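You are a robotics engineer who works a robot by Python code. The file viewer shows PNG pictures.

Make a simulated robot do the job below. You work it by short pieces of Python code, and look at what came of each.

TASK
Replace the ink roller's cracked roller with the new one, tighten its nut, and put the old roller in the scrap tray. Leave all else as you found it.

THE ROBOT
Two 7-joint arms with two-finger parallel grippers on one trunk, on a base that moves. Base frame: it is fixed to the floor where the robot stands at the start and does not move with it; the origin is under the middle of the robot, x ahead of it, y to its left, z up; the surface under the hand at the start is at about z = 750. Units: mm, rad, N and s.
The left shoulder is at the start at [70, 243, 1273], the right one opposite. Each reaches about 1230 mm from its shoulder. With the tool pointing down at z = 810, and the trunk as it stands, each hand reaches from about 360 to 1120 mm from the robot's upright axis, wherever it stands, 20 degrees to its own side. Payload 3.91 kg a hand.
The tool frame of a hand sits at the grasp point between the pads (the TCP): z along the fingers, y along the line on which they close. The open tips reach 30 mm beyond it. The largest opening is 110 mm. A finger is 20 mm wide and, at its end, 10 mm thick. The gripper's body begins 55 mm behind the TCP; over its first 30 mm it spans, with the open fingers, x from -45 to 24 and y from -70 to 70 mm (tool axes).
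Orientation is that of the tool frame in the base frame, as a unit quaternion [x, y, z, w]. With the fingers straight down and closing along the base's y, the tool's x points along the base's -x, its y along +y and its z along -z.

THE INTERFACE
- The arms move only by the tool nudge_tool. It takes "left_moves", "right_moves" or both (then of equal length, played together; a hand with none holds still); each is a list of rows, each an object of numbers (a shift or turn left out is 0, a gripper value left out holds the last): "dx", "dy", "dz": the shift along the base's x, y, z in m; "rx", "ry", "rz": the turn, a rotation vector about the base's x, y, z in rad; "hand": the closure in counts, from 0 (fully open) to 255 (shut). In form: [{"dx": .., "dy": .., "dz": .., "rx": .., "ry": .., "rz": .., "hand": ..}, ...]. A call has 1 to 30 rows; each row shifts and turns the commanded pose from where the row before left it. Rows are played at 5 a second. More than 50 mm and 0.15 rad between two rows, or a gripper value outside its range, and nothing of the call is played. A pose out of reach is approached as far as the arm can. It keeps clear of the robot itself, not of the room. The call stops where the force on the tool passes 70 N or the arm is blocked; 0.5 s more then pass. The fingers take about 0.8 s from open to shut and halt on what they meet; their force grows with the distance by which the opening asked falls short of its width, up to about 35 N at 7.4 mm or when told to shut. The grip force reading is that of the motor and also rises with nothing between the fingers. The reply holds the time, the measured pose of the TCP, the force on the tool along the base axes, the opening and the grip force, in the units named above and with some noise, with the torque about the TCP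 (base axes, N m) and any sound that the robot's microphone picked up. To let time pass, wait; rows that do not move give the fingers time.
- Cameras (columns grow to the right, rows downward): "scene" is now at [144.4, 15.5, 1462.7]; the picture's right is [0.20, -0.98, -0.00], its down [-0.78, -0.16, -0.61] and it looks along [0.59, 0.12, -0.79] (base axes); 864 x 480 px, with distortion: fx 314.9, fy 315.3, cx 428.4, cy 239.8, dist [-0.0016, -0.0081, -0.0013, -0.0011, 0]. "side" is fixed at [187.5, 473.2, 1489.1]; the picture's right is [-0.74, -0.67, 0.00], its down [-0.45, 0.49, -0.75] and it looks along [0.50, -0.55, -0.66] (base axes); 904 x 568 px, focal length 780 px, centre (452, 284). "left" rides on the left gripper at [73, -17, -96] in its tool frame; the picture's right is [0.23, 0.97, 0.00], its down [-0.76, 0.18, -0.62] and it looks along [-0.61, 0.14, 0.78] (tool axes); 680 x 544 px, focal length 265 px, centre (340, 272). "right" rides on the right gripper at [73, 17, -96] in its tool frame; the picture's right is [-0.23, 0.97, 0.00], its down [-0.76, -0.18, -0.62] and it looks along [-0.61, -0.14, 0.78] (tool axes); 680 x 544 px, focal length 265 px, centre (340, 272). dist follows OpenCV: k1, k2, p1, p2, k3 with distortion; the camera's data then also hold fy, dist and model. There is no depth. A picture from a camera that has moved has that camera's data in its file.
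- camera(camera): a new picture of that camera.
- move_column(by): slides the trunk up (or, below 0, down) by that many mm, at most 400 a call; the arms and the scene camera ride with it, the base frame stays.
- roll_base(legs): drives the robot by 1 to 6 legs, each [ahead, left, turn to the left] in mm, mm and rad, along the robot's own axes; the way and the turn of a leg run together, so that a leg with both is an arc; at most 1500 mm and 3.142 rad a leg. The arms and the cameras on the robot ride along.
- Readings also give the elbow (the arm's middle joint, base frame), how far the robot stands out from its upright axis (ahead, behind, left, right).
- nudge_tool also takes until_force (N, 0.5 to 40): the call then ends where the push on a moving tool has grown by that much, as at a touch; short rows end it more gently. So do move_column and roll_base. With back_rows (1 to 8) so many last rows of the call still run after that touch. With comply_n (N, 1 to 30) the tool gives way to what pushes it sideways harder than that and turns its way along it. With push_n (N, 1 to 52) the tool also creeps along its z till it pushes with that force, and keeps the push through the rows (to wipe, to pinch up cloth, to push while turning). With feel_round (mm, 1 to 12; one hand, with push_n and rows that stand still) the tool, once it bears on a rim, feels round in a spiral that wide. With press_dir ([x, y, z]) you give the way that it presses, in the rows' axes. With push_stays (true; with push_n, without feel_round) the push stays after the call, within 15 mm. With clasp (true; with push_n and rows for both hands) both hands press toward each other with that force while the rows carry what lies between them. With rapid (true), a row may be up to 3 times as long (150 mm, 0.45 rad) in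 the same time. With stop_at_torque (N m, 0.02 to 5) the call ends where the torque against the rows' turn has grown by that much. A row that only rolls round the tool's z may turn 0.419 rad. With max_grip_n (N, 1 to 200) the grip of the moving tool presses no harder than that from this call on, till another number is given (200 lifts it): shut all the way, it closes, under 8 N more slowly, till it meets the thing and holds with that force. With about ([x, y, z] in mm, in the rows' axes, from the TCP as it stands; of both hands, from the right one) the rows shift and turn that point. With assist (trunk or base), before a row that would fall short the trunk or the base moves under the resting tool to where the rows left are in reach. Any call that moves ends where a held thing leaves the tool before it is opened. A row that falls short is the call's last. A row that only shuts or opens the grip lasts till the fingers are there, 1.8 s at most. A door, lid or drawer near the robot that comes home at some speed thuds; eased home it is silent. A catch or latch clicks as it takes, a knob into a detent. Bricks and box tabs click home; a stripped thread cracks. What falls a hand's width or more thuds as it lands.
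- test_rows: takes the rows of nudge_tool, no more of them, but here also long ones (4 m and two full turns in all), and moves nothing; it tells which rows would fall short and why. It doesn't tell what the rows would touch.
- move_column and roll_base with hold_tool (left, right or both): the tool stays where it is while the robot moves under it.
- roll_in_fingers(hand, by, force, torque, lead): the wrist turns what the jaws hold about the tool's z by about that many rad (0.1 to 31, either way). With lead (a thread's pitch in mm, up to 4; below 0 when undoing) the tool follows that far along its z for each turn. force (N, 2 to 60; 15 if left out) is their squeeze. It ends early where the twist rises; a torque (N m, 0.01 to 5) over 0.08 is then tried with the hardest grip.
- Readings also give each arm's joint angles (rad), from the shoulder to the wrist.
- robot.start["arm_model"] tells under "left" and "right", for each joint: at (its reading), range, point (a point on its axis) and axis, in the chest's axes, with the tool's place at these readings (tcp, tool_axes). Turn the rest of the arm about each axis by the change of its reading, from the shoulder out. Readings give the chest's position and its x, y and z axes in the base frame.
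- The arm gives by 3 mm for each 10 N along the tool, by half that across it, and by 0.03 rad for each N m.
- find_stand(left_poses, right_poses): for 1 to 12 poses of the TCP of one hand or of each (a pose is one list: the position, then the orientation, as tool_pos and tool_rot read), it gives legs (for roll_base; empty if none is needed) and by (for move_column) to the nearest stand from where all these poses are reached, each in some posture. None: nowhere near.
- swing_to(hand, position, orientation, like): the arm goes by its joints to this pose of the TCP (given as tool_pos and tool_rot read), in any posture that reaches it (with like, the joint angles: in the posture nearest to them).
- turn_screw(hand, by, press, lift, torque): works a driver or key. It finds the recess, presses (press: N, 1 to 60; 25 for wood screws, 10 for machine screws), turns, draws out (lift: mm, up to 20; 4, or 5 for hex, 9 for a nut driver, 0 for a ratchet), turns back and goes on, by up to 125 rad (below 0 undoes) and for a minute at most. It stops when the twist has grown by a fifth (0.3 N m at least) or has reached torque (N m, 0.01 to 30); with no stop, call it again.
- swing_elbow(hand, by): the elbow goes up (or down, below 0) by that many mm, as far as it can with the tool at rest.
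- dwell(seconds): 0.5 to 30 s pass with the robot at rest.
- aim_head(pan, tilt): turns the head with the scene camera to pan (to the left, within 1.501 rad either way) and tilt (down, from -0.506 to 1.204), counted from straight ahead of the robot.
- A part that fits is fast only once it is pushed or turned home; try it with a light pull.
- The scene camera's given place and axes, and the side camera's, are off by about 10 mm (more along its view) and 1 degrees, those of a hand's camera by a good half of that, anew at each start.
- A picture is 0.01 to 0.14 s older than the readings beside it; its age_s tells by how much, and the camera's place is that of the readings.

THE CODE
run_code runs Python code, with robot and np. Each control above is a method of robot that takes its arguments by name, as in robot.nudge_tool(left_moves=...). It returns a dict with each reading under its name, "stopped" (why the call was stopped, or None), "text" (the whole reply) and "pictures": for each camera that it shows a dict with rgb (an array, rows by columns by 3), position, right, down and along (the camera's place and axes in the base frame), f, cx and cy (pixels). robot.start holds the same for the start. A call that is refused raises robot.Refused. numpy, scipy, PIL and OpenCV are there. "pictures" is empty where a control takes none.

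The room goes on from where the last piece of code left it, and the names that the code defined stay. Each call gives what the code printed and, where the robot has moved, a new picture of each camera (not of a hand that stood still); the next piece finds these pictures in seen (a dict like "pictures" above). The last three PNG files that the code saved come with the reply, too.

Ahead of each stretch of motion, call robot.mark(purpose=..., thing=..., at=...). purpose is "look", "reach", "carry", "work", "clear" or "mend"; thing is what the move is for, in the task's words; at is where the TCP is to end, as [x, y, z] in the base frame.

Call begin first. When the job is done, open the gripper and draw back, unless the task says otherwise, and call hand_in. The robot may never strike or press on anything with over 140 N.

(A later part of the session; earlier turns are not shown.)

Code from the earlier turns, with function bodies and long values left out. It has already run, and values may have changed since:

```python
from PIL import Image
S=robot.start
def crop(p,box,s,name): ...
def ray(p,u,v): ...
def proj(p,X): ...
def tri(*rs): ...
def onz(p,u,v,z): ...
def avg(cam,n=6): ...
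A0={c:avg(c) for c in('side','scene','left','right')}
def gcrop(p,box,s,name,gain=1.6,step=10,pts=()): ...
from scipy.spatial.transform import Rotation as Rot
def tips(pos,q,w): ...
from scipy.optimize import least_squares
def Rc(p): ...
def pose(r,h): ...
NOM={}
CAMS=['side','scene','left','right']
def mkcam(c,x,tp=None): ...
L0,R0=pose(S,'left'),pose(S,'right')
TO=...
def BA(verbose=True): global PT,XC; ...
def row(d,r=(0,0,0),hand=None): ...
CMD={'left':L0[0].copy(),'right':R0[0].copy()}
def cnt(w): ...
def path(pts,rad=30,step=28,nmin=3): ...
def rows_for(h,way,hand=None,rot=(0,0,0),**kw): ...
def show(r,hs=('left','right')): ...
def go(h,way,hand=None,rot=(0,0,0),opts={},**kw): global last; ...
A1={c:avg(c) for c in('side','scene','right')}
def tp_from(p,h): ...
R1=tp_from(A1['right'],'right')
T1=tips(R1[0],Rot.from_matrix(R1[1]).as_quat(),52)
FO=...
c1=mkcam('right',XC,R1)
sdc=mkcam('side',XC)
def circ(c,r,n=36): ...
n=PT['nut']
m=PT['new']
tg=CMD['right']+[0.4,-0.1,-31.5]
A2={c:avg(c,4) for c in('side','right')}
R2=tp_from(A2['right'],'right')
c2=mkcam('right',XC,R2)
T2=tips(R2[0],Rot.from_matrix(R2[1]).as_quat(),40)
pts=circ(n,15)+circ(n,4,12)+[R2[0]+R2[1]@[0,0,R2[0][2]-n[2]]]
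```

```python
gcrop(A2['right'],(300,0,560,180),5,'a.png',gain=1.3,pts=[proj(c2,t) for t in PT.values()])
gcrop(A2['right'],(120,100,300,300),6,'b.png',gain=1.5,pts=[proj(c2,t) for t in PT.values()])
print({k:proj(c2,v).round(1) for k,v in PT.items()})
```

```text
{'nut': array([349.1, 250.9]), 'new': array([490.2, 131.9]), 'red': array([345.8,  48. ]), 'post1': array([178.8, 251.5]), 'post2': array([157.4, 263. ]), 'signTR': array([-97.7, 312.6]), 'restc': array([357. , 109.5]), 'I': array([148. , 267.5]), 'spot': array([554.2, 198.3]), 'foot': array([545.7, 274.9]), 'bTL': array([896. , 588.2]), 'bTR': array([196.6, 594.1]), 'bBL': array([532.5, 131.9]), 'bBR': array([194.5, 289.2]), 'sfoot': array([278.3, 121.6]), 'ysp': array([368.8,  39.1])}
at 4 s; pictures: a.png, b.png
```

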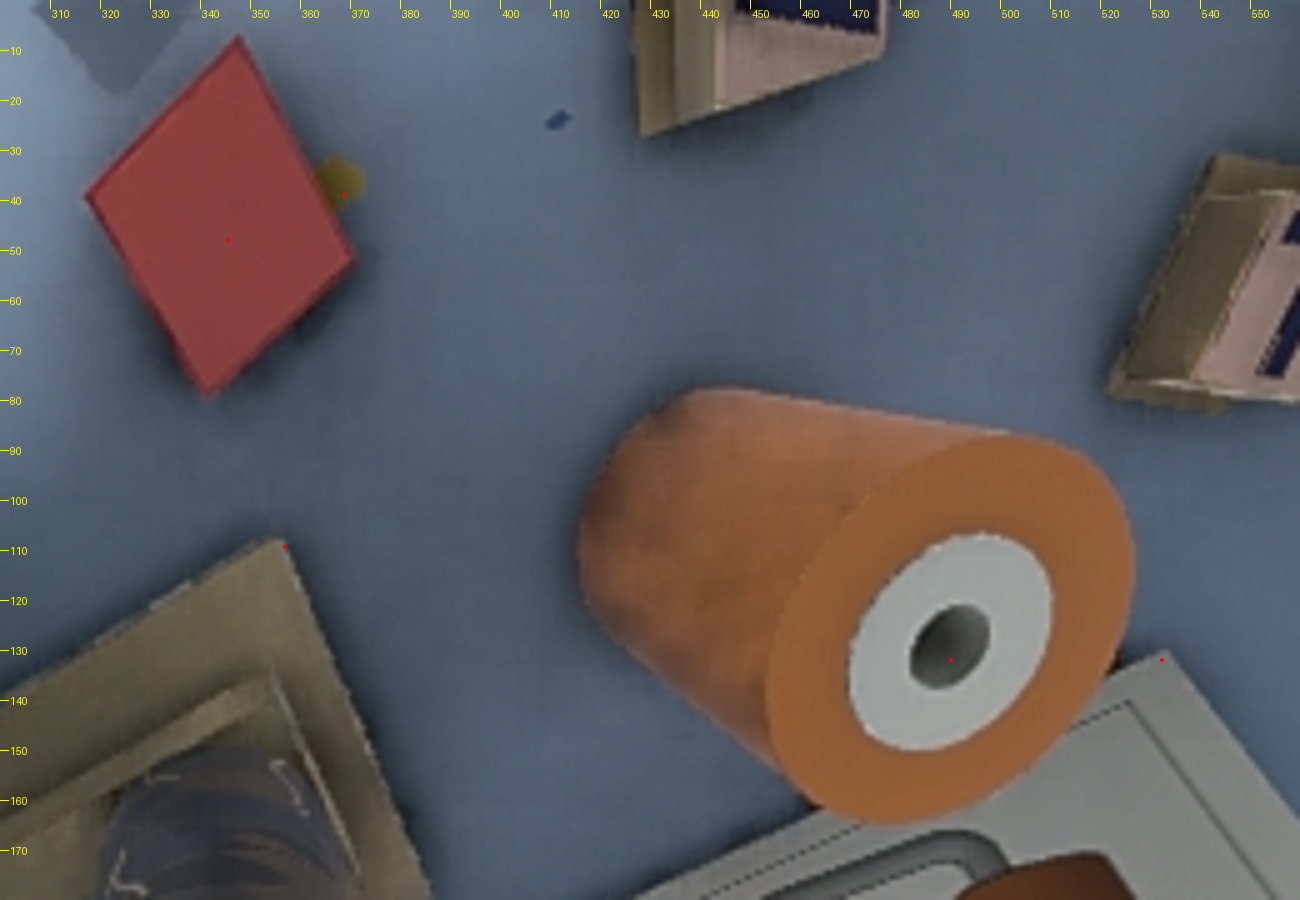

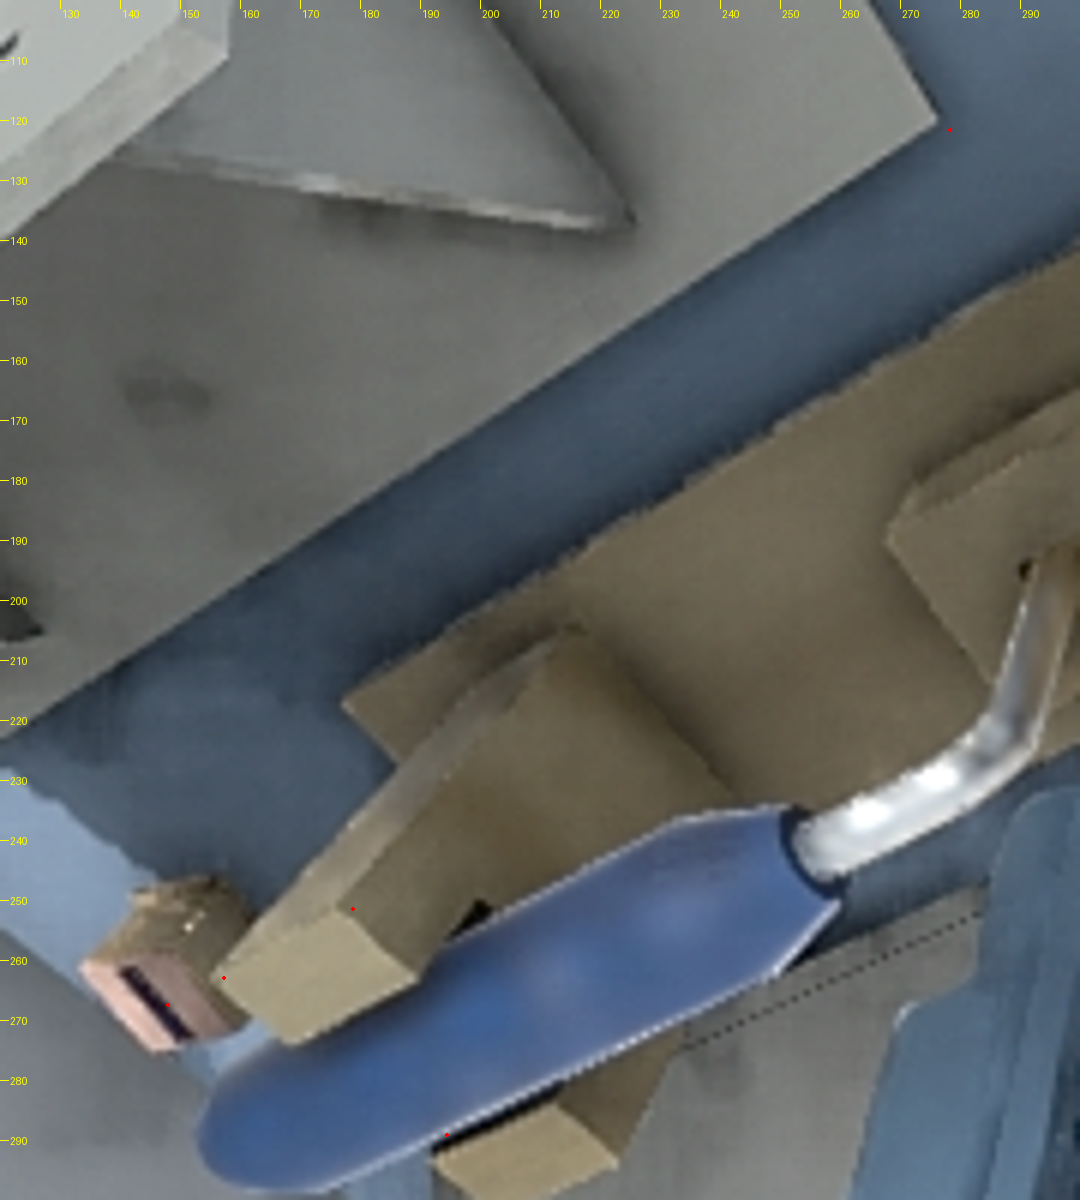

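```python
FO+=[('right',R2,R2,10,-20,(305.3,230.3)),('right',R2,R2,-10,-20,(316,259)),('right',R2,R2,10,20,(383,212.7)),('side',None,R2,10,-20,(541.5,261.3))]
for k,uv in dict(nut=(347.2,249.4),new=(490,129.3),red=(344.3,46),post1=(176.5,250.6),post2=(155,262),restc=(356,107.5),I=(145.8,267.2),bBL=(533.3,129.8),sfoot=(276.5,120),ysp=(367.8,36.3)).items(): TO[k].append(('right',R2,uv))
TO['post1']=TO['post1'][1:]
def BA(verbose=True):
    global XC,PT,PO
    names=list(TO);ps={}
    for o in FO: ps[id(o[2])]=o[2]
    for nn in names:
        for c,tp,uv in TO[nn]:
            if tp is not None: ps[id(tp)]=tp
    ids=list(ps);b=27+3*len(names)
    x0=np.zeros(b+6*len(ids));x0[24]=30;x0[25]=1
    for i,nn in enumerate(names): x0[27+3*i:30+3*i]=tri(*[ray(mkcam(c,x0,tp),*uv) for c,tp,uv in TO[nn]])[0]
    def poses(x):
        d={id(None):None}
        for j,k in enumerate(ids): d[k]=(ps[k][0]+x[b+6*j:b+6*j+3],Rot.from_rotvec(x[b+6*j+3:b+6*j+6]).as_matrix()@ps[k][1])
        return d
    def res(x):
        r=[];d=poses(x);cache={}
        def cam(c,tp):
            if (c,id(tp)) not in cache: cache[c,id(tp)]=mkcam(c,x,d[id(tp)])
            return cache[c,id(tp)]
        for i,c in enumerate(CAMS):
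            k=1 if i<2 else .6
            r+=list(x[6*i:6*i+3]/(8*k))+list(x[6*i+3:6*i+6]/(.012*k))
        r+=[(x[24]-30)/.7,(x[25]-1)/.05,x[26]/.5]
        r+=list((x[b:].reshape(-1,6)/[1,1,1,.003,.003,.003]).ravel())
        for c,tp,hp,a,bb,uv in FO:
            hp=d[id(hp)]
            r+=list((proj(cam(c,tp),hp[0]+hp[1]@np.array([a*x[25],bb+np.sign(bb)*x[26],x[24]]))-uv)/.5)
        for i,nn in enumerate(names):
            for c,tp,uv in TO[nn]: r+=list((proj(cam(c,tp),x[27+3*i:30+3*i])-uv)/.4)
        return np.array(r)
    s=least_squares(res,x0,loss='soft_l1',f_scale=1.5,x_scale='jac',max_nfev=40);XC=s.x
    C=np.sqrt(np.diag(np.linalg.inv(s.jac.T@s.jac)))
    PT={nn:XC[27+3*i:30+3*i] for i,nn in enumerate(names)};PO=poses(XC)
    print('rms',np.sqrt(np.mean(s.fun**2)).round(2),'max',abs(s.fun).max().round(1),XC[24:27].round(2))
    if verbose:
        for i,c in enumerate(CAMS): print(c,XC[6*i:6*i+3].round(1),XC[6*i+3:6*i+6].round(4))
        print(XC[b:].reshape(-1,6).round(4))
        for i,nn in enumerate(names): print(nn,PT[nn].round(1),C[27+3*i:30+3*i].round(1),[float(np.linalg.norm(proj(mkcam(c,XC,PO[id(tp)]),PT[nn])-uv).round(1)) for c,tp,uv in TO[nn]])
np.set_printoptions(suppress=True,precision=4)
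BA()
p=PO[id(R2)];print(p,PT['nut']-p[0],p[1].T@(PT['nut']-p[0]))
```

```text
rms 0.63 max 2.0 [29.89  0.97  0.85]
side [ 6.3 -6.9 -4.7] [0.0044 0.0077 0.0065]
scene [-8.8  1.  11. ] [-0.0121 -0.0009  0.0075]
left [-6.7 -2.1  6. ] [0.0037 0.     0.0045]
right [ 0.6 -2.9  1.8] [-0.0023 -0.0066  0.0088]
[[ 0.2745 -0.4341  0.6196  0.0001 -0.0013 -0.0005]
 [-0.0211  0.0407 -0.1506  0.0003  0.0001 -0.0012]
 [-0.9826  0.1991  0.1092  0.0009  0.0004  0.0004]
 [ 0.6493  0.2618 -0.6416  0.0005 -0.0001 -0.0003]]
nut [601.  -98.8 905.5] [0.8 0.6 1.3] [0.1, 0.2, 0.1, 0.1]
new [600.2  -4.9 849.1] [0.8 0.7 1.2] [0.1, 0.1, 0.0, 0.0]
red [526.8 -59.5 767.3] [1.  0.7 1.4] [0.4, 0.0, 0.5, 0.3]
post1 [ 574.8 -233.5  846.6] [0.8 0.8 1.2] [0.2, 0.9, 0.1, 0.1]
post2 [ 574.6 -257.9  846.6] [0.8 0.8 1.2] [0.9, 0.3, 0.2, 0.1, 0.2]
signTR [ 510.8 -373.4  902.4] [0.9 1.1 1.6] [0.6, 0.5, 0.1]
restc [566.3 -68.9 758.7] [1.  0.8 1.4] [0.1, 0.3, 0.5, 0.5, 0.1]
I [ 592.2 -352.7  775. ] [1.1 1.2 1.5] [0.4, 0.4, 0.2, 0.3]
spot [738.8  77.2 751.7] [1.7 1.2 2.5] [0.2, 0.2, 0.1]
foot [845.9  62.2 755. ] [3.5 2.4 4.7] [0.3, 0.3]
bTL [ 806.2   62.4 1014.5] [1.9 1.2 1.8] [0.1, 0.2]
bTR [ 801.3 -357.5 1013.1] [2.3 2.3 2.2] [0.1, 0.2]
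bBL [656.5  63.3 755.2] [1.2 0.9 1.5] [0.3, 0.7, 0.3, 0.3]
bBR [ 651.8 -354.9  754.7] [2.7 1.5 4.4] [0.0, 0.1]
sfoot [ 542.6 -134.7  752.9] [1.  0.8 1.4] [0.2, 0.5, 0.7, 0.1]
ysp [529.9 -41.  751.5] [1.1 0.8 1.4] [0.2, 0.4, 0.1]
(array([600.8325, -98.1721, 924.3342]), array([[-0.9685,  0.2489, -0.0053],
       [ 0.2489,  0.9685,  0.0009],
       [ 0.0053, -0.0004, -1.    ]])) [  0.1633  -0.6107 -18.8164] [-0.41   -0.5424 18.8148]
at 4 s; pictures: none, as the robot has not moved
```

```python
robot.mark(purpose='work',thing='nut',at=[601.0,-98.7,930.0])
r=robot.roll_in_fingers(hand='right',by=-12.6,force=20,torque=1.0,lead=-1.25)
print(r['text'])
```

```text
t: 36.4
left_tool_pos: [746.2, 220.1, 1024.5]
left_tool_rot: [0.0, 1.0, 0.0, -0.001]
left_ft_force: [-0.2, 0.0, -0.3]
left_wrist_torque: [-0.01, 0.0, 0.0]
left_gripper_width: 109.9
left_grip_force: 0.1
left_joint angles: [0.895, 0.672, -0.764, 1.895, 1.14, -2.016, 0.908]
left_elbow: [429.8, 559.0, 1021.1]
right_tool_pos: [601.3, -98.2, 928.4]
right_tool_rot: [-0.555, 0.832, 0.005, 0.0]
right_ft_force: [0.1, 0.6, 1.0]
right_wrist_torque: [0.0, 0.0, -0.01]
right_gripper_width: 44.4
right_grip_force: 0.0
right_joint angles: [0.946, 0.7, -1.173, 2.15, 1.154, -1.78, 0.129]
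right_elbow: [428.0, -565.2, 1031.6]
the right forearm leant on something, up to 25 N
trunk travel left (down, up): [-719.0, 221.0]
robot x, y, heading: [1.7, 0.6, 0.002]
stands out: [813.0, 270.0, 658.0, 655.0]
chest position: [11.9, -0.4, 1273.8]
chest axes: [[1.0, -0.0001, -0.0089], [0.0001, 1.0, -0.0006], [0.0089, 0.0006, 1.0]]
head pan, tilt: [0.201, 0.911]
stops so far: 1
stopped: the arm was blocked (forearm on something outside); the commanded pose is now the measured one
fingers rolled: -10.647
strokes: 4
at 36 s; pictures: scene, right, side
```

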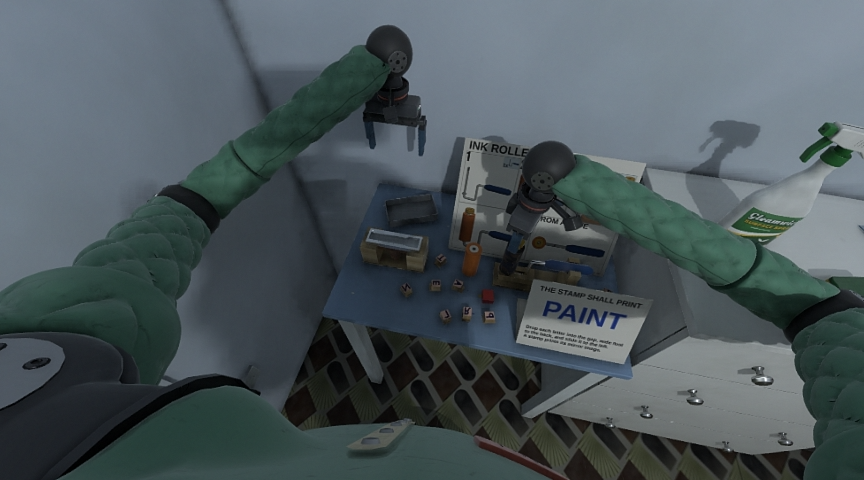

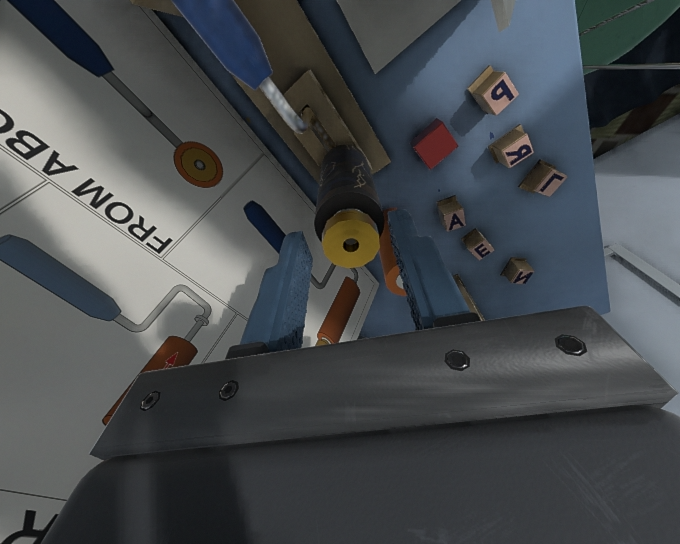

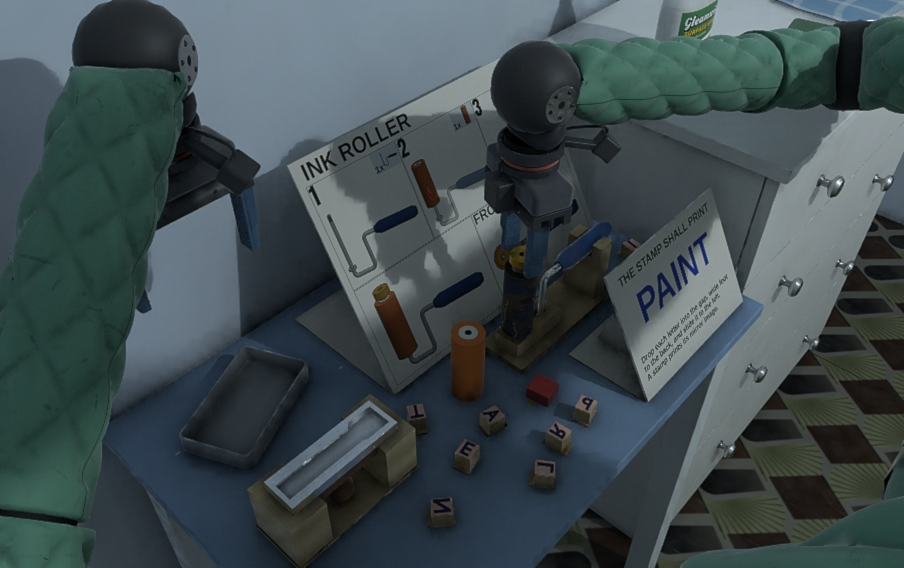

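```python
r3=r
A3={c:avg(c,4) for c in('side','right','scene')}
sdc=mkcam('side',XC);scc=mkcam('scene',XC)
gcrop(A0['scene'],(620,100,864,400),4,'a.png',gain=1.2,step=20)
im=np.vstack([A0['side']['rgb'][:220,560:],A3['side']['rgb'][:220,560:]]);Image.fromarray(im).resize((344*3,440*3),Image.BICUBIC).save('b.png')
im=np.hstack([A0['side']['rgb'][225:300,490:560],A3['side']['rgb'][225:300,490:560]]);Image.fromarray(np.clip(im*2.,0,255).astype('uint8')).resize((140*10,750),Image.BICUBIC).save('c.png')
print('dresser corner',tri(ray(sdc,779,178),ray(scc,694,335)))
print(proj(sdc,r['right_elbow']),proj(scc,r['right_elbow']))
```

```text
dresser corner (array([ 443.5, -423.5,  919.5]), [3.9, 3.9])
[867.8644  64.5097] [841.9313 331.4657]
at 36 s; pictures: a.png, b.png, c.png
```

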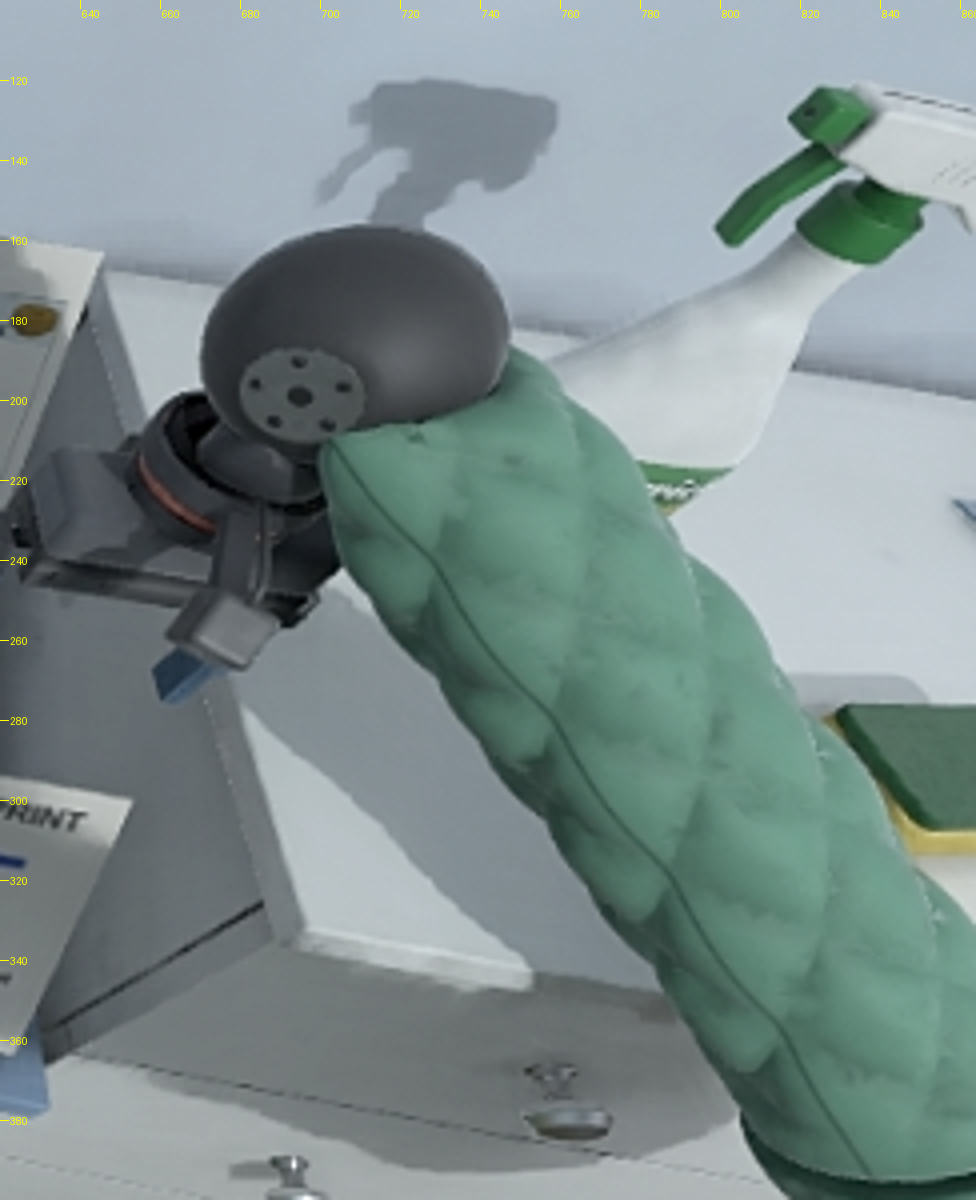

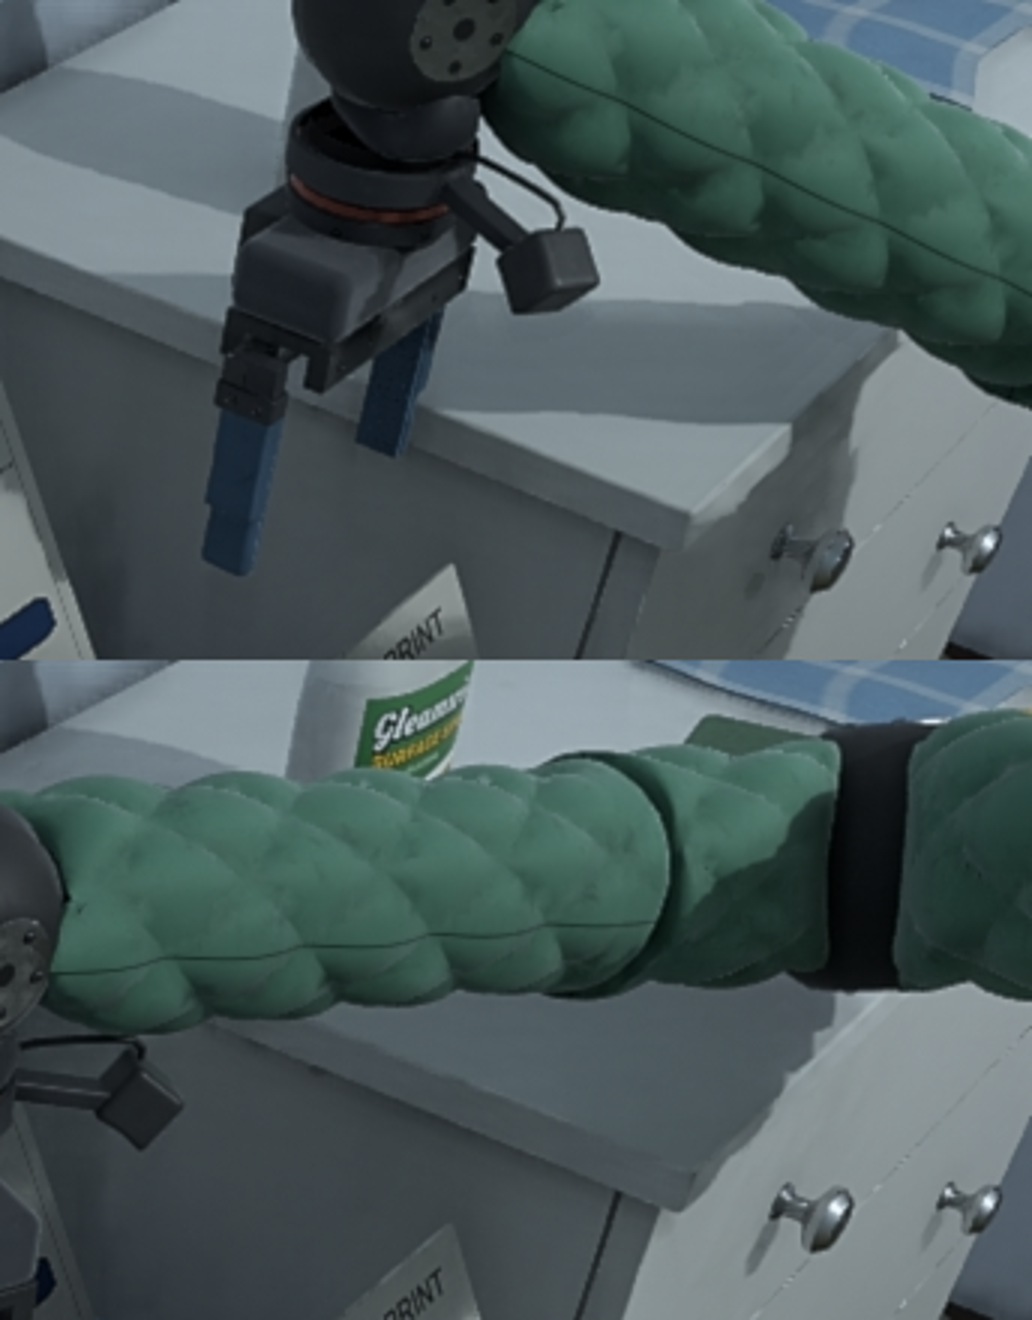

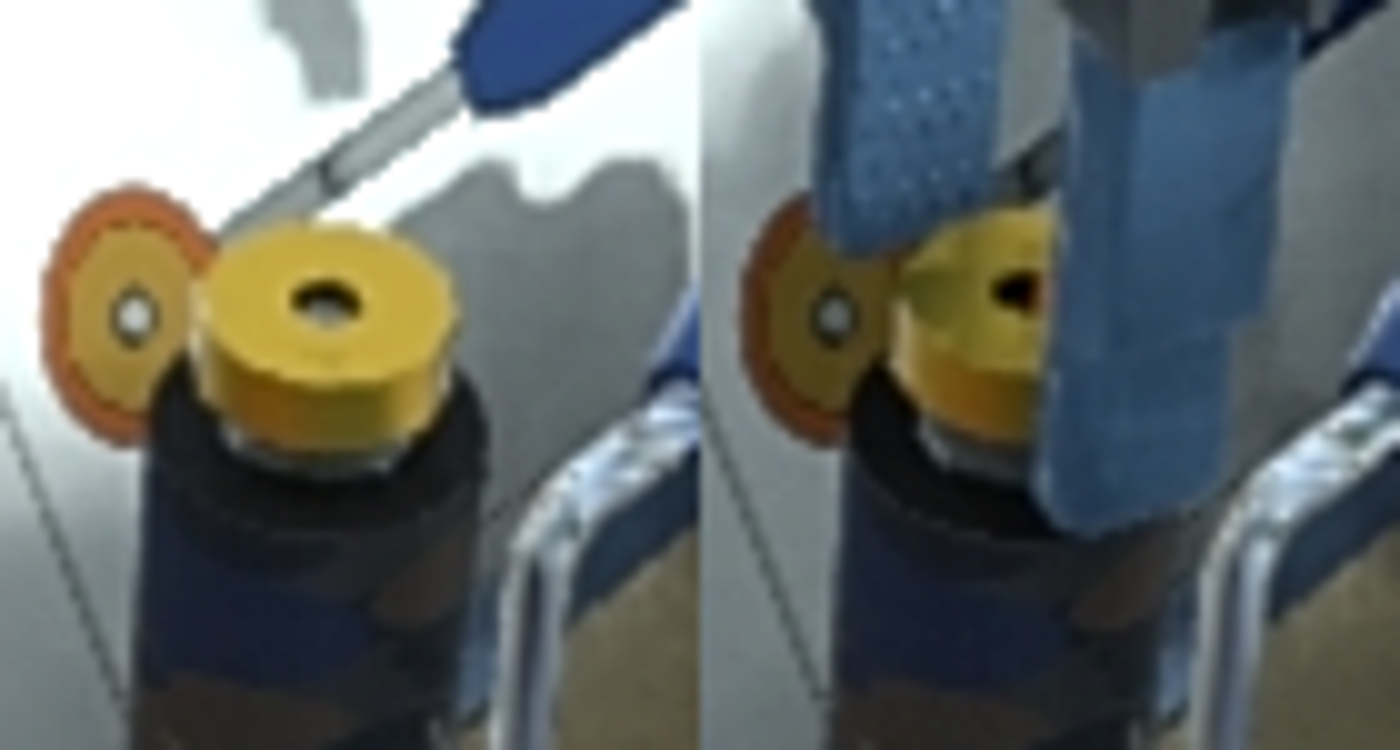

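```python
print('wall corner',onz(mkcam('left',XC,L0),437,155,0))
robot.mark(purpose='mend',thing='right forearm clear of the chest of drawers',at=[601.0,-98.5,928.0])
r=robot.move_column(by=180,hold_tool='both')
print(r['text'])
```

```text
wall corner [877.5 639.9   0. ]
t: 39.6
left_tool_pos: [746.4, 218.9, 1024.5]
left_tool_rot: [0.0, 1.0, 0.0, -0.001]
left_ft_force: [-1.0, -0.1, -0.1]
left_wrist_torque: [0.01, -0.01, 0.0]
left_gripper_width: 109.9
left_grip_force: 0.0
left_joint angles: [0.724, 0.679, -0.862, 1.803, 0.969, -1.773, 0.824]
left_elbow: [376.7, 559.1, 1140.2]
right_tool_pos: [601.5, -98.2, 928.1]
right_tool_rot: [-0.555, 0.832, 0.005, 0.0]
right_ft_force: [-0.7, -0.8, -0.3]
right_wrist_torque: [0.0, 0.01, 0.01]
right_gripper_width: 44.4
right_grip_force: 0.1
right_joint angles: [0.785, 0.684, -1.297, 1.981, 0.929, -1.56, 0.033]
right_elbow: [390.6, -557.4, 1147.4]
the right forearm leant on something, up to 17 N
trunk travel left (down, up): [-899.0, 41.0]
robot x, y, heading: [1.7, 0.6, 0.002]
stands out: [808.0, 270.0, 660.0, 644.0]
chest position: [12.2, -0.8, 1452.0]
chest axes: [[1.0, 0.0, -0.0087], [0.0, 1.0, -0.0004], [0.0087, 0.0004, 1.0]]
head pan, tilt: [0.201, 0.911]
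stops so far: 1
at 40 s; pictures: scene, side
```

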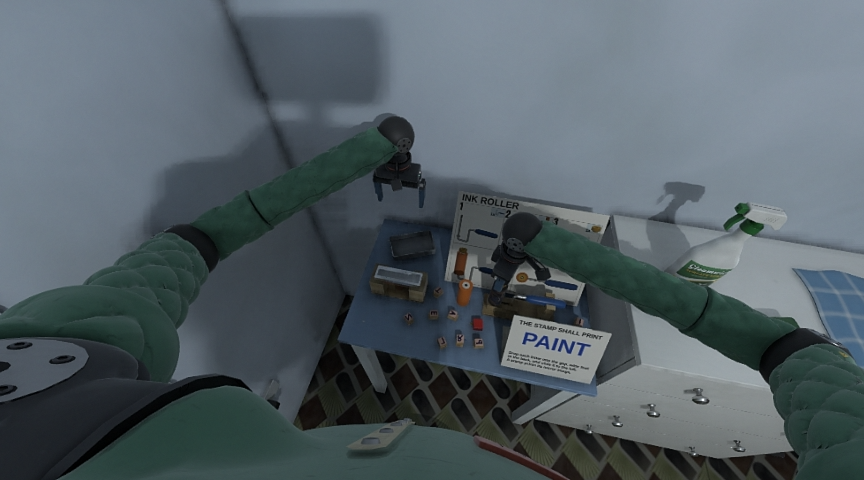

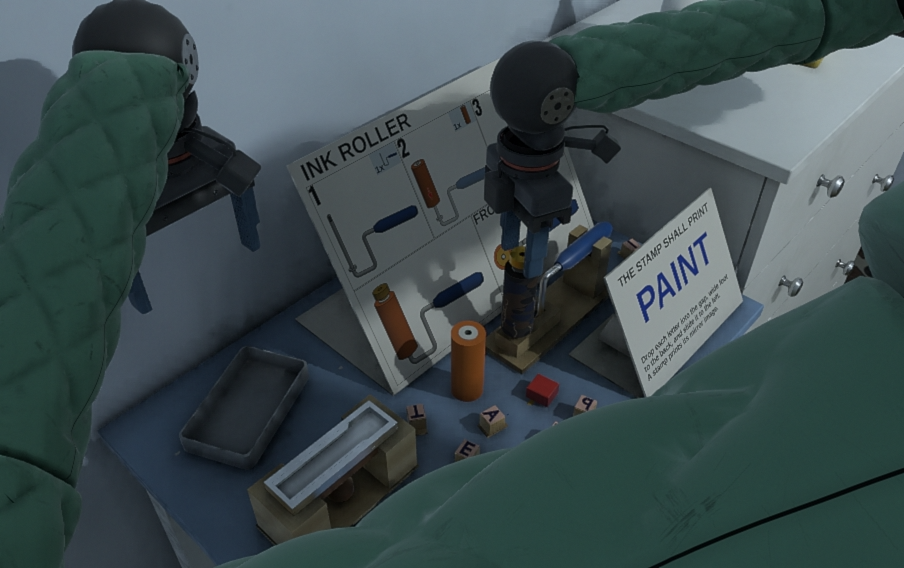

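```python
A4={c:avg(c,4) for c in('right','scene')}
def scene_cam(p):
    q=mkcam('scene',XC);Rn=Rot.from_rotvec(XC[9:12]).as_matrix()@Rc(p)
    q.update(position=p['position']+XC[6:9],right=Rn[:,0],down=Rn[:,1],along=Rn[:,2]);return q
s4=scene_cam(A4['scene'])
for uv in[(224,0),(265,100),(300,185)]:
    o,d=ray(s4,*uv);print('corner at x=885',o+d*(885-o[0])/d[0])
print('floor edge',onz(s4,347,294,0),onz(s4,300,415,0))
def yellow(p,box):
    a=p['rgb'][box[1]:box[3],box[0]:box[2]].astype(float);return a
R4=tp_from(A4['right'],'right');c4=mkcam('right',XC,R4);print(R4)
nn=PT['nut']+[0,0,2.1]
gcrop(A4['right'],(270,180,440,310),7,'a.png',gain=1.3,pts=[proj(c4,t) for t in circ(nn,15)+circ(nn,4,12)+[R4[0]+R4[1]@[0,0,R4[0][2]-nn[2]]]])
```

```text
corner at x=885 [ 885.     645.546 1411.358]
corner at x=885 [ 885.      646.5001 1173.466 ]
corner at x=885 [885.     648.9795 847.3164]
floor edge [883.  640.7   0. ] [248.2 629.8   0. ]
(array([601.3604, -97.4198, 927.8359]), array([[-0.3829, -0.9238, -0.0047],
       [-0.9238,  0.3829,  0.0062],
       [-0.004 ,  0.0067, -1.    ]]))
at 40 s; pictures: a.png
```

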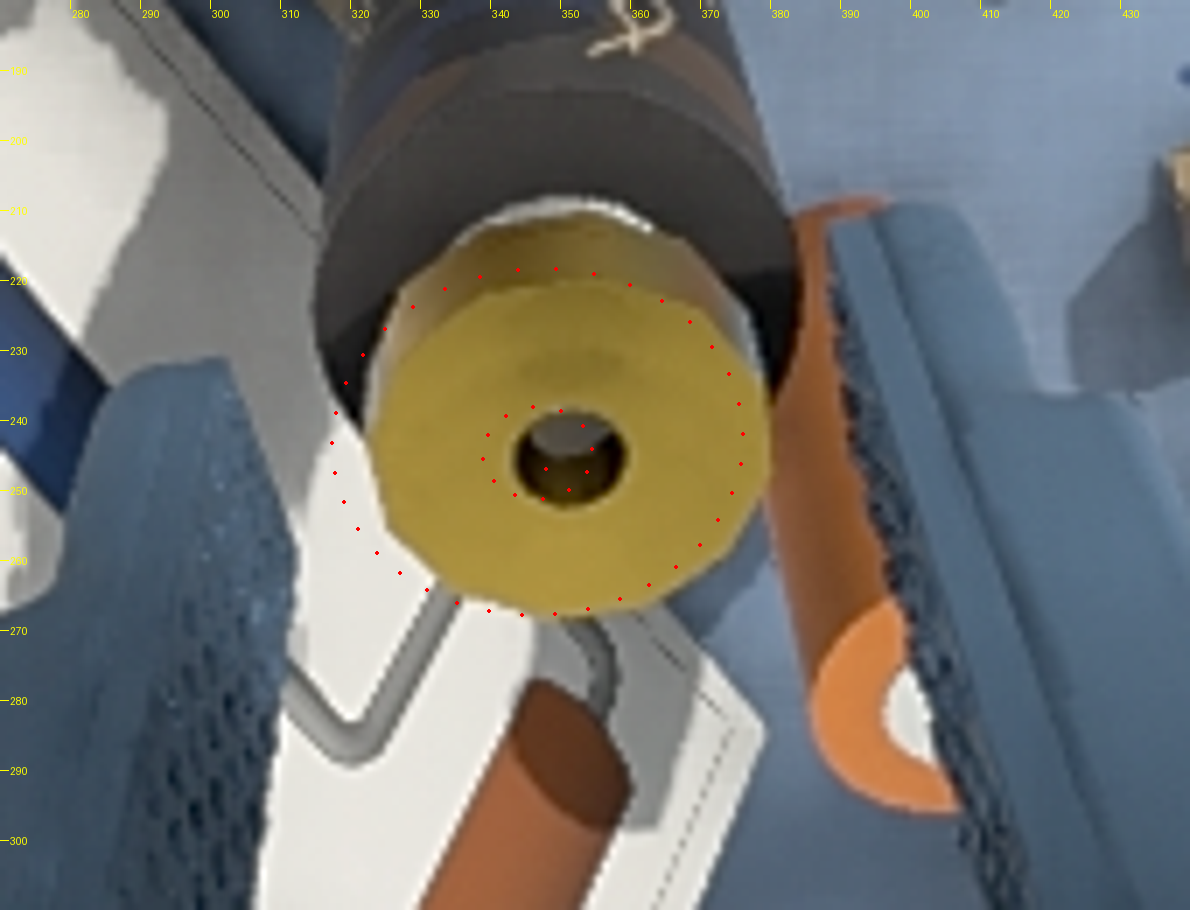

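```python
q=onz(c4,351.4,245.2,nn[2]);ax=R4[0]+R4[1]@[0,0,R4[0][2]-nn[2]];d=q-ax;print(d)
robot.mark(purpose='work',thing='nut',at=[600.5,-98.5,937.0])
r=robot.nudge_tool(right_moves=[row([d[0]*.8,d[1]*.8,-0.5],(-0.005,-0.004,0))]);show(r,('right',))
r=robot.roll_in_fingers(hand='right',by=-25,force=15,lead=-1.25)
print(r['text'])
```

```text
[-2.0661  0.0941 -0.0183]
t 40.0 stopped None
right [602.0, -97.9, 928.1] [-0.556, 0.831, 0.005, 0.001] F [0.6, 1.2, -0.2] T [0.0, 0.03, 0.0] w 44.4 g 0.0 [0.784, 0.684, -1.297, 1.983, 0.927, -1.56, 0.033]
t: 85.2
left_tool_pos: [746.5, 218.9, 1024.9]
left_tool_rot: [0.0, 1.0, 0.0, -0.001]
left_ft_force: [0.4, -0.1, 0.6]
left_wrist_torque: [-0.01, 0.0, 0.0]
left_gripper_width: 109.9
left_grip_force: 0.0
left_joint angles: [0.724, 0.681, -0.862, 1.805, 0.969, -1.775, 0.824]
left_elbow: [376.7, 559.1, 1140.2]
right_tool_pos: [600.3, -97.1, 936.9]
right_tool_rot: [0.88, 0.475, -0.008, 0.001]
right_ft_force: [0.7, -1.1, -0.4]
right_wrist_torque: [0.02, -0.03, -0.02]
right_gripper_width: 27.1
right_grip_force: 13.6
right_joint angles: [1.072, 0.703, -1.634, 1.99, 1.061, -1.395, -2.786]
right_elbow: [450.2, -562.2, 1243.7]
trunk travel left (down, up): [-898.0, 42.0]
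robot x, y, heading: [1.7, 0.6, 0.002]
stands out: [808.0, 270.0, 660.0, 644.0]
chest position: [13.1, 0.8, 1453.5]
chest axes: [[1.0, 0.0, -0.0092], [0.0, 1.0, -0.0004], [0.0092, 0.0004, 1.0]]
head pan, tilt: [0.201, 0.911]
stops so far: 1
fingers rolled: -15.533
strokes: 6
stopped: it has come off its thread and is still held
at 85 s; pictures: scene, right, side
```

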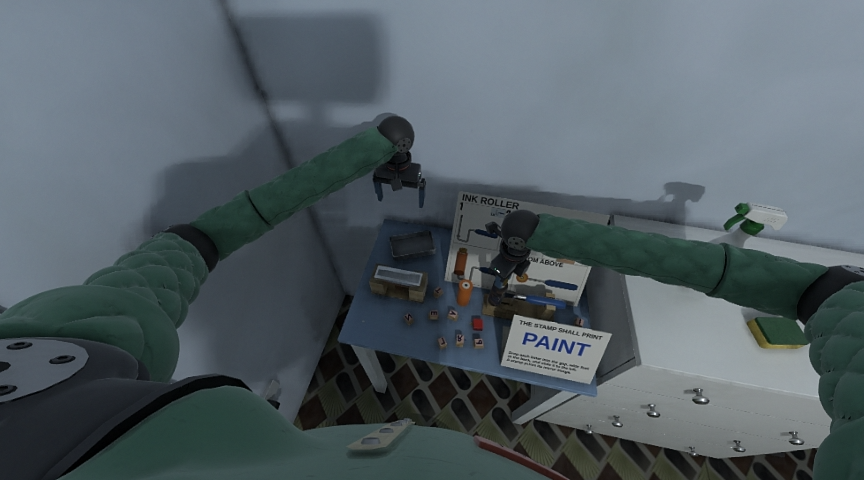

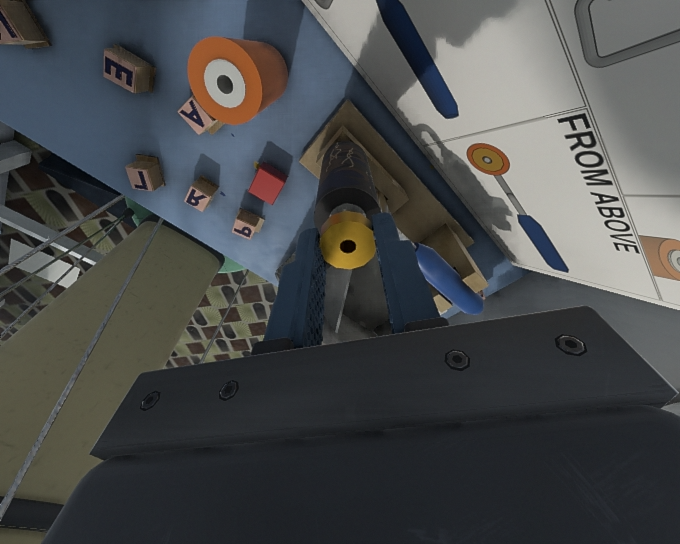

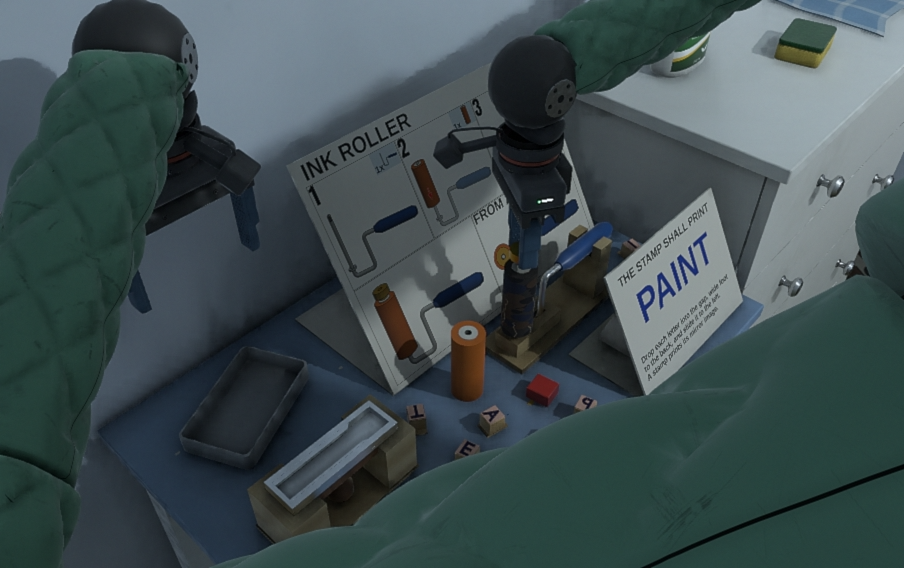

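```python
r5=r
A5={c:avg(c,4) for c in('right','scene','side')}
R5=tp_from(A5['right'],'right');print(R5)
s5=scene_cam(A5['scene'])
print('dresser',tri(ray(sdc,790,171),ray(scc,695,333.5),ray(s5,641,363)))
print('bottle',onz(sdc,681,58,945),'nozzle',tri(ray(scc,822,128),ray(s5,739,208)),'trigger',tri(ray(scc,802,158),ray(s5,725,228)),'sponge',tri(ray(sdc,807,35),ray(s5,780,331)),onz(scc,829,277,975),onz(s5,753,319,975))
AM=S['arm_model']
def fk(h,q,r):
    m=AM[h];R=np.eye(3);t=np.zeros(3);pts=[];axs=[]
    for i in range(7):
        p=np.array(m['point'][i]);a=np.array(m['axis'][i]);pts.append(R@p+t);axs.append(R@a)
        Ri=Rot.from_rotvec(a*(q[i]-m['at'][i])).as_matrix();t=t+R@(p-Ri@p);R=R@Ri
    C=np.array(r['chest axes']).T;c=np.array(r['chest position'])
    return C@(R@m['tcp']+t)+c,C@R@np.array(m['tool_axes']).T,np.array(pts)@C.T+c,np.array(axs)@C.T
def sim(h,r,way,rot=0,q=None):
    q=np.array(r[h+'_joint angles']) if q is None else q.copy();p0=fk(h,q,r)[0];out=[]
    Q=path([p0]+way,step=4)
    for d in np.diff(Q,axis=0):
        p,R,pts,axs=fk(h,q,r);J=np.vstack([np.cross(axs,p-pts).T/1e3,axs.T])
        q=q+np.linalg.pinv(J)@np.r_[d/1e3,0,0,rot/len(Q)];out.append(pts[3])
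    out=np.array(out);print(' elbow end',out[-1].round(0),'max|y|',abs(out[:,1]).max().round(0),'min z',out[:,2].min().round(0),q.round(2));return q
print(fk('left',r['left_joint angles'],r)[2][3],fk('right',r['right_joint angles'],r)[2][3])
sim('right',S,[[594,-135,968],[601,-98,956]])
q=sim('left',r,[[601,-99,1000],[601,-99,885]])
q=sim('left',r,[[601,-99,1020],[640,60,1010],[735,200,960],[735,200,850]],q=q)
q=sim('left',r,[[735,200,930],[600,-5,930],[600,-5,845]],q=q)
for ang,pk in[(-1.5,[580,-310,985]),(-1.2,[580,-310,985]),(-1.8,[580,-310,985]),(-3.4,[580,-310,985])]:
    cc=mkcam('right',XC,(np.array(pk,float),Rot.from_rotvec([0,0,ang]).as_matrix()@R5[1]))
    print(ang,cc['position'].round(0),proj(cc,[601,-99,902]),proj(cc,[601,-99,930]),proj(cc,[601,-99,790]))
sim('right',r,[[600,-97,975],[580,-310,985]],rot=-1.5)
```

```text
(array([ 599.8319, -100.0714,  936.0202]), array([[ 0.5484,  0.8362, -0.0117],
       [ 0.8361, -0.5485, -0.0081],
       [-0.0132, -0.0053, -0.9999]]))
dresser (array([ 430.4, -403.8,  947.7]), [1.6, 3.2, 1.6])
bottle [ 690.  -589.6  945. ] nozzle (array([ 682.5, -503.3, 1204.4]), [0.6, 0.6]) trigger (array([ 671.9, -508.6, 1155.2]), [0.1, 0.1]) sponge (array([ 557.6, -716.4,  979.8]), [1.1, 1.1]) [ 582.7 -674.9  975. ] [ 578.6 -668.6  975. ]
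[ 380.648   562.5215 1141.0972] [ 454.872  -562.276  1243.6197]
 elbow end [ 382. -471.  894.] max|y| 657.0 min z 894.0 [ 0.63  0.48 -0.74  2.15  0.93 -2.15  1.11]
 elbow end [ 389.  353. 1027.] max|y| 563.0 min z 1027.0 [ 0.61  0.27 -1.16  1.73  0.66 -1.72  1.18]
 elbow end [ 354.  526. 1086.] max|y| 543.0 min z 1027.0 [ 0.61  0.6  -0.96  1.6   0.82 -1.53  0.76]
 elbow end [ 347.  429. 1024.] max|y| 537.0 min z 1024.0 [ 0.54  0.41 -1.11  1.77  0.65 -1.65  1.09]
-1.5 [ 640. -359. 1078.] [175.9334 317.1387] [161.5597 340.4844] [215.8589 252.2917]
-1.2 [ 651. -339. 1078.] [115.7862 275.0258] [ 92.7622 298.0172] [176.5694 214.3289]
-1.8 [ 622. -375. 1078.] [232.512  343.2951] [224.0942 366.2769] [256.6608 277.3647]
-3.4 [ 514. -350. 1078.] [522.5408 310.2639] [539.0384 333.5209] [477.0316 246.1085]
 elbow end [ 300. -706. 1295.] max|y| 706.0 min z 1241.0 [ 0.94  1.1  -1.41  2.1   1.13 -1.36 -1.64]
at 85 s; pictures: none, as the robot has not moved
```

```python
def sim2(h,r,q,d,rot,W=np.ones(7),N=30):
    q=np.array(q,float)
    for _ in range(N):
        p,R,pts,axs=fk(h,q,r);J=np.vstack([np.cross(axs,p-pts).T/1e3,axs.T])
        q=q+W*(np.linalg.pinv(J*W)@np.r_[np.array(d)/1e3/N,0,0,rot/N])
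    return q
D=[('right',[1.044,0.717,-1.232,2.168,1.225,-1.763,1.349],[0,0,-31],-.25,[0.984,0.71,-1.225,2.15,1.166,-1.749,1.576]),
('right',[0.946,0.7,-1.173,2.15,1.154,-1.78,0.129],[0,0,-180],0,[0.785,0.684,-1.297,1.981,0.929,-1.56,0.033]),
('left',[0.895,0.672,-0.764,1.895,1.14,-2.016,0.908],[0,0,-180],0,[0.724,0.679,-0.862,1.803,0.969,-1.773,0.824]),
('right',[0.784,0.684,-1.297,1.983,0.927,-1.56,0.033],[0,0,9],2.95,[1.072,0.703,-1.634,1.99,1.061,-1.395,-2.786]),
('right',S['right_joint angles'],[44,220,-12],0,[1.044,0.717,-1.232,2.168,1.225,-1.763,1.349])]
for h,q0,d,ro,q1 in D: print(sim2(h,S,q0,d,ro).round(3),q1)
# largest elbow y over all swivels, for left TCP places
m=fk('left',r5['left_joint angles'],r5);Sh=m[2][1];a=np.linalg.norm(m[2][3]-Sh);b=np.linalg.norm(m[2][5]-m[2][3])
for sh in(0,-80):
  for tcp in([746,219,1025],[670,60,1000],[601,-99,960],[601,-99,885],[600,-5,845],[735,200,850]):
    s=Sh+[0,sh,0];w=np.array(tcp)+[0,0,190]-s;L=np.linalg.norm(w);u=w/L;k=(a*a-b*b+L*L)/2/L;rr=np.sqrt(a*a-k*k)
    print(sh,tcp,round(s[1]+k*u[1]+rr*np.sqrt(1-u[1]**2)))
gcrop(A5['scene'],(100,150,420,440),4,'a.png',gain=1.3,step=20)
```

```text
[ 0.989  0.712 -1.231  2.151  1.167 -1.749  1.576] [0.984, 0.71, -1.225, 2.15, 1.166, -1.749, 1.576]
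[ 0.784  0.686 -1.301  1.982  0.925 -1.557  0.034] [0.785, 0.684, -1.297, 1.981, 0.929, -1.56, 0.033]
[ 0.722  0.679 -0.86   1.803  0.965 -1.774  0.822] [0.724, 0.679, -0.862, 1.803, 0.969, -1.773, 0.824]
[ 1.177  0.695 -1.757  1.988  1.107 -1.322 -2.744] [1.072, 0.703, -1.634, 1.99, 1.061, -1.395, -2.786]
[ 0.631  0.481 -0.736  2.169  0.934 -2.162  1.126] [1.044, 0.717, -1.232, 2.168, 1.225, -1.763, 1.349]
0 [746, 219, 1025] 609
0 [670, 60, 1000] 524
0 [601, -99, 960] 394
0 [601, -99, 885] 385
0 [600, -5, 845] 463
0 [735, 200, 850] 564
-80 [746, 219, 1025] 571
-80 [670, 60, 1000] 504
-80 [601, -99, 960] 388
-80 [601, -99, 885] 378
-80 [600, -5, 845] 449
-80 [735, 200, 850] 528
at 85 s; pictures: a.png
```

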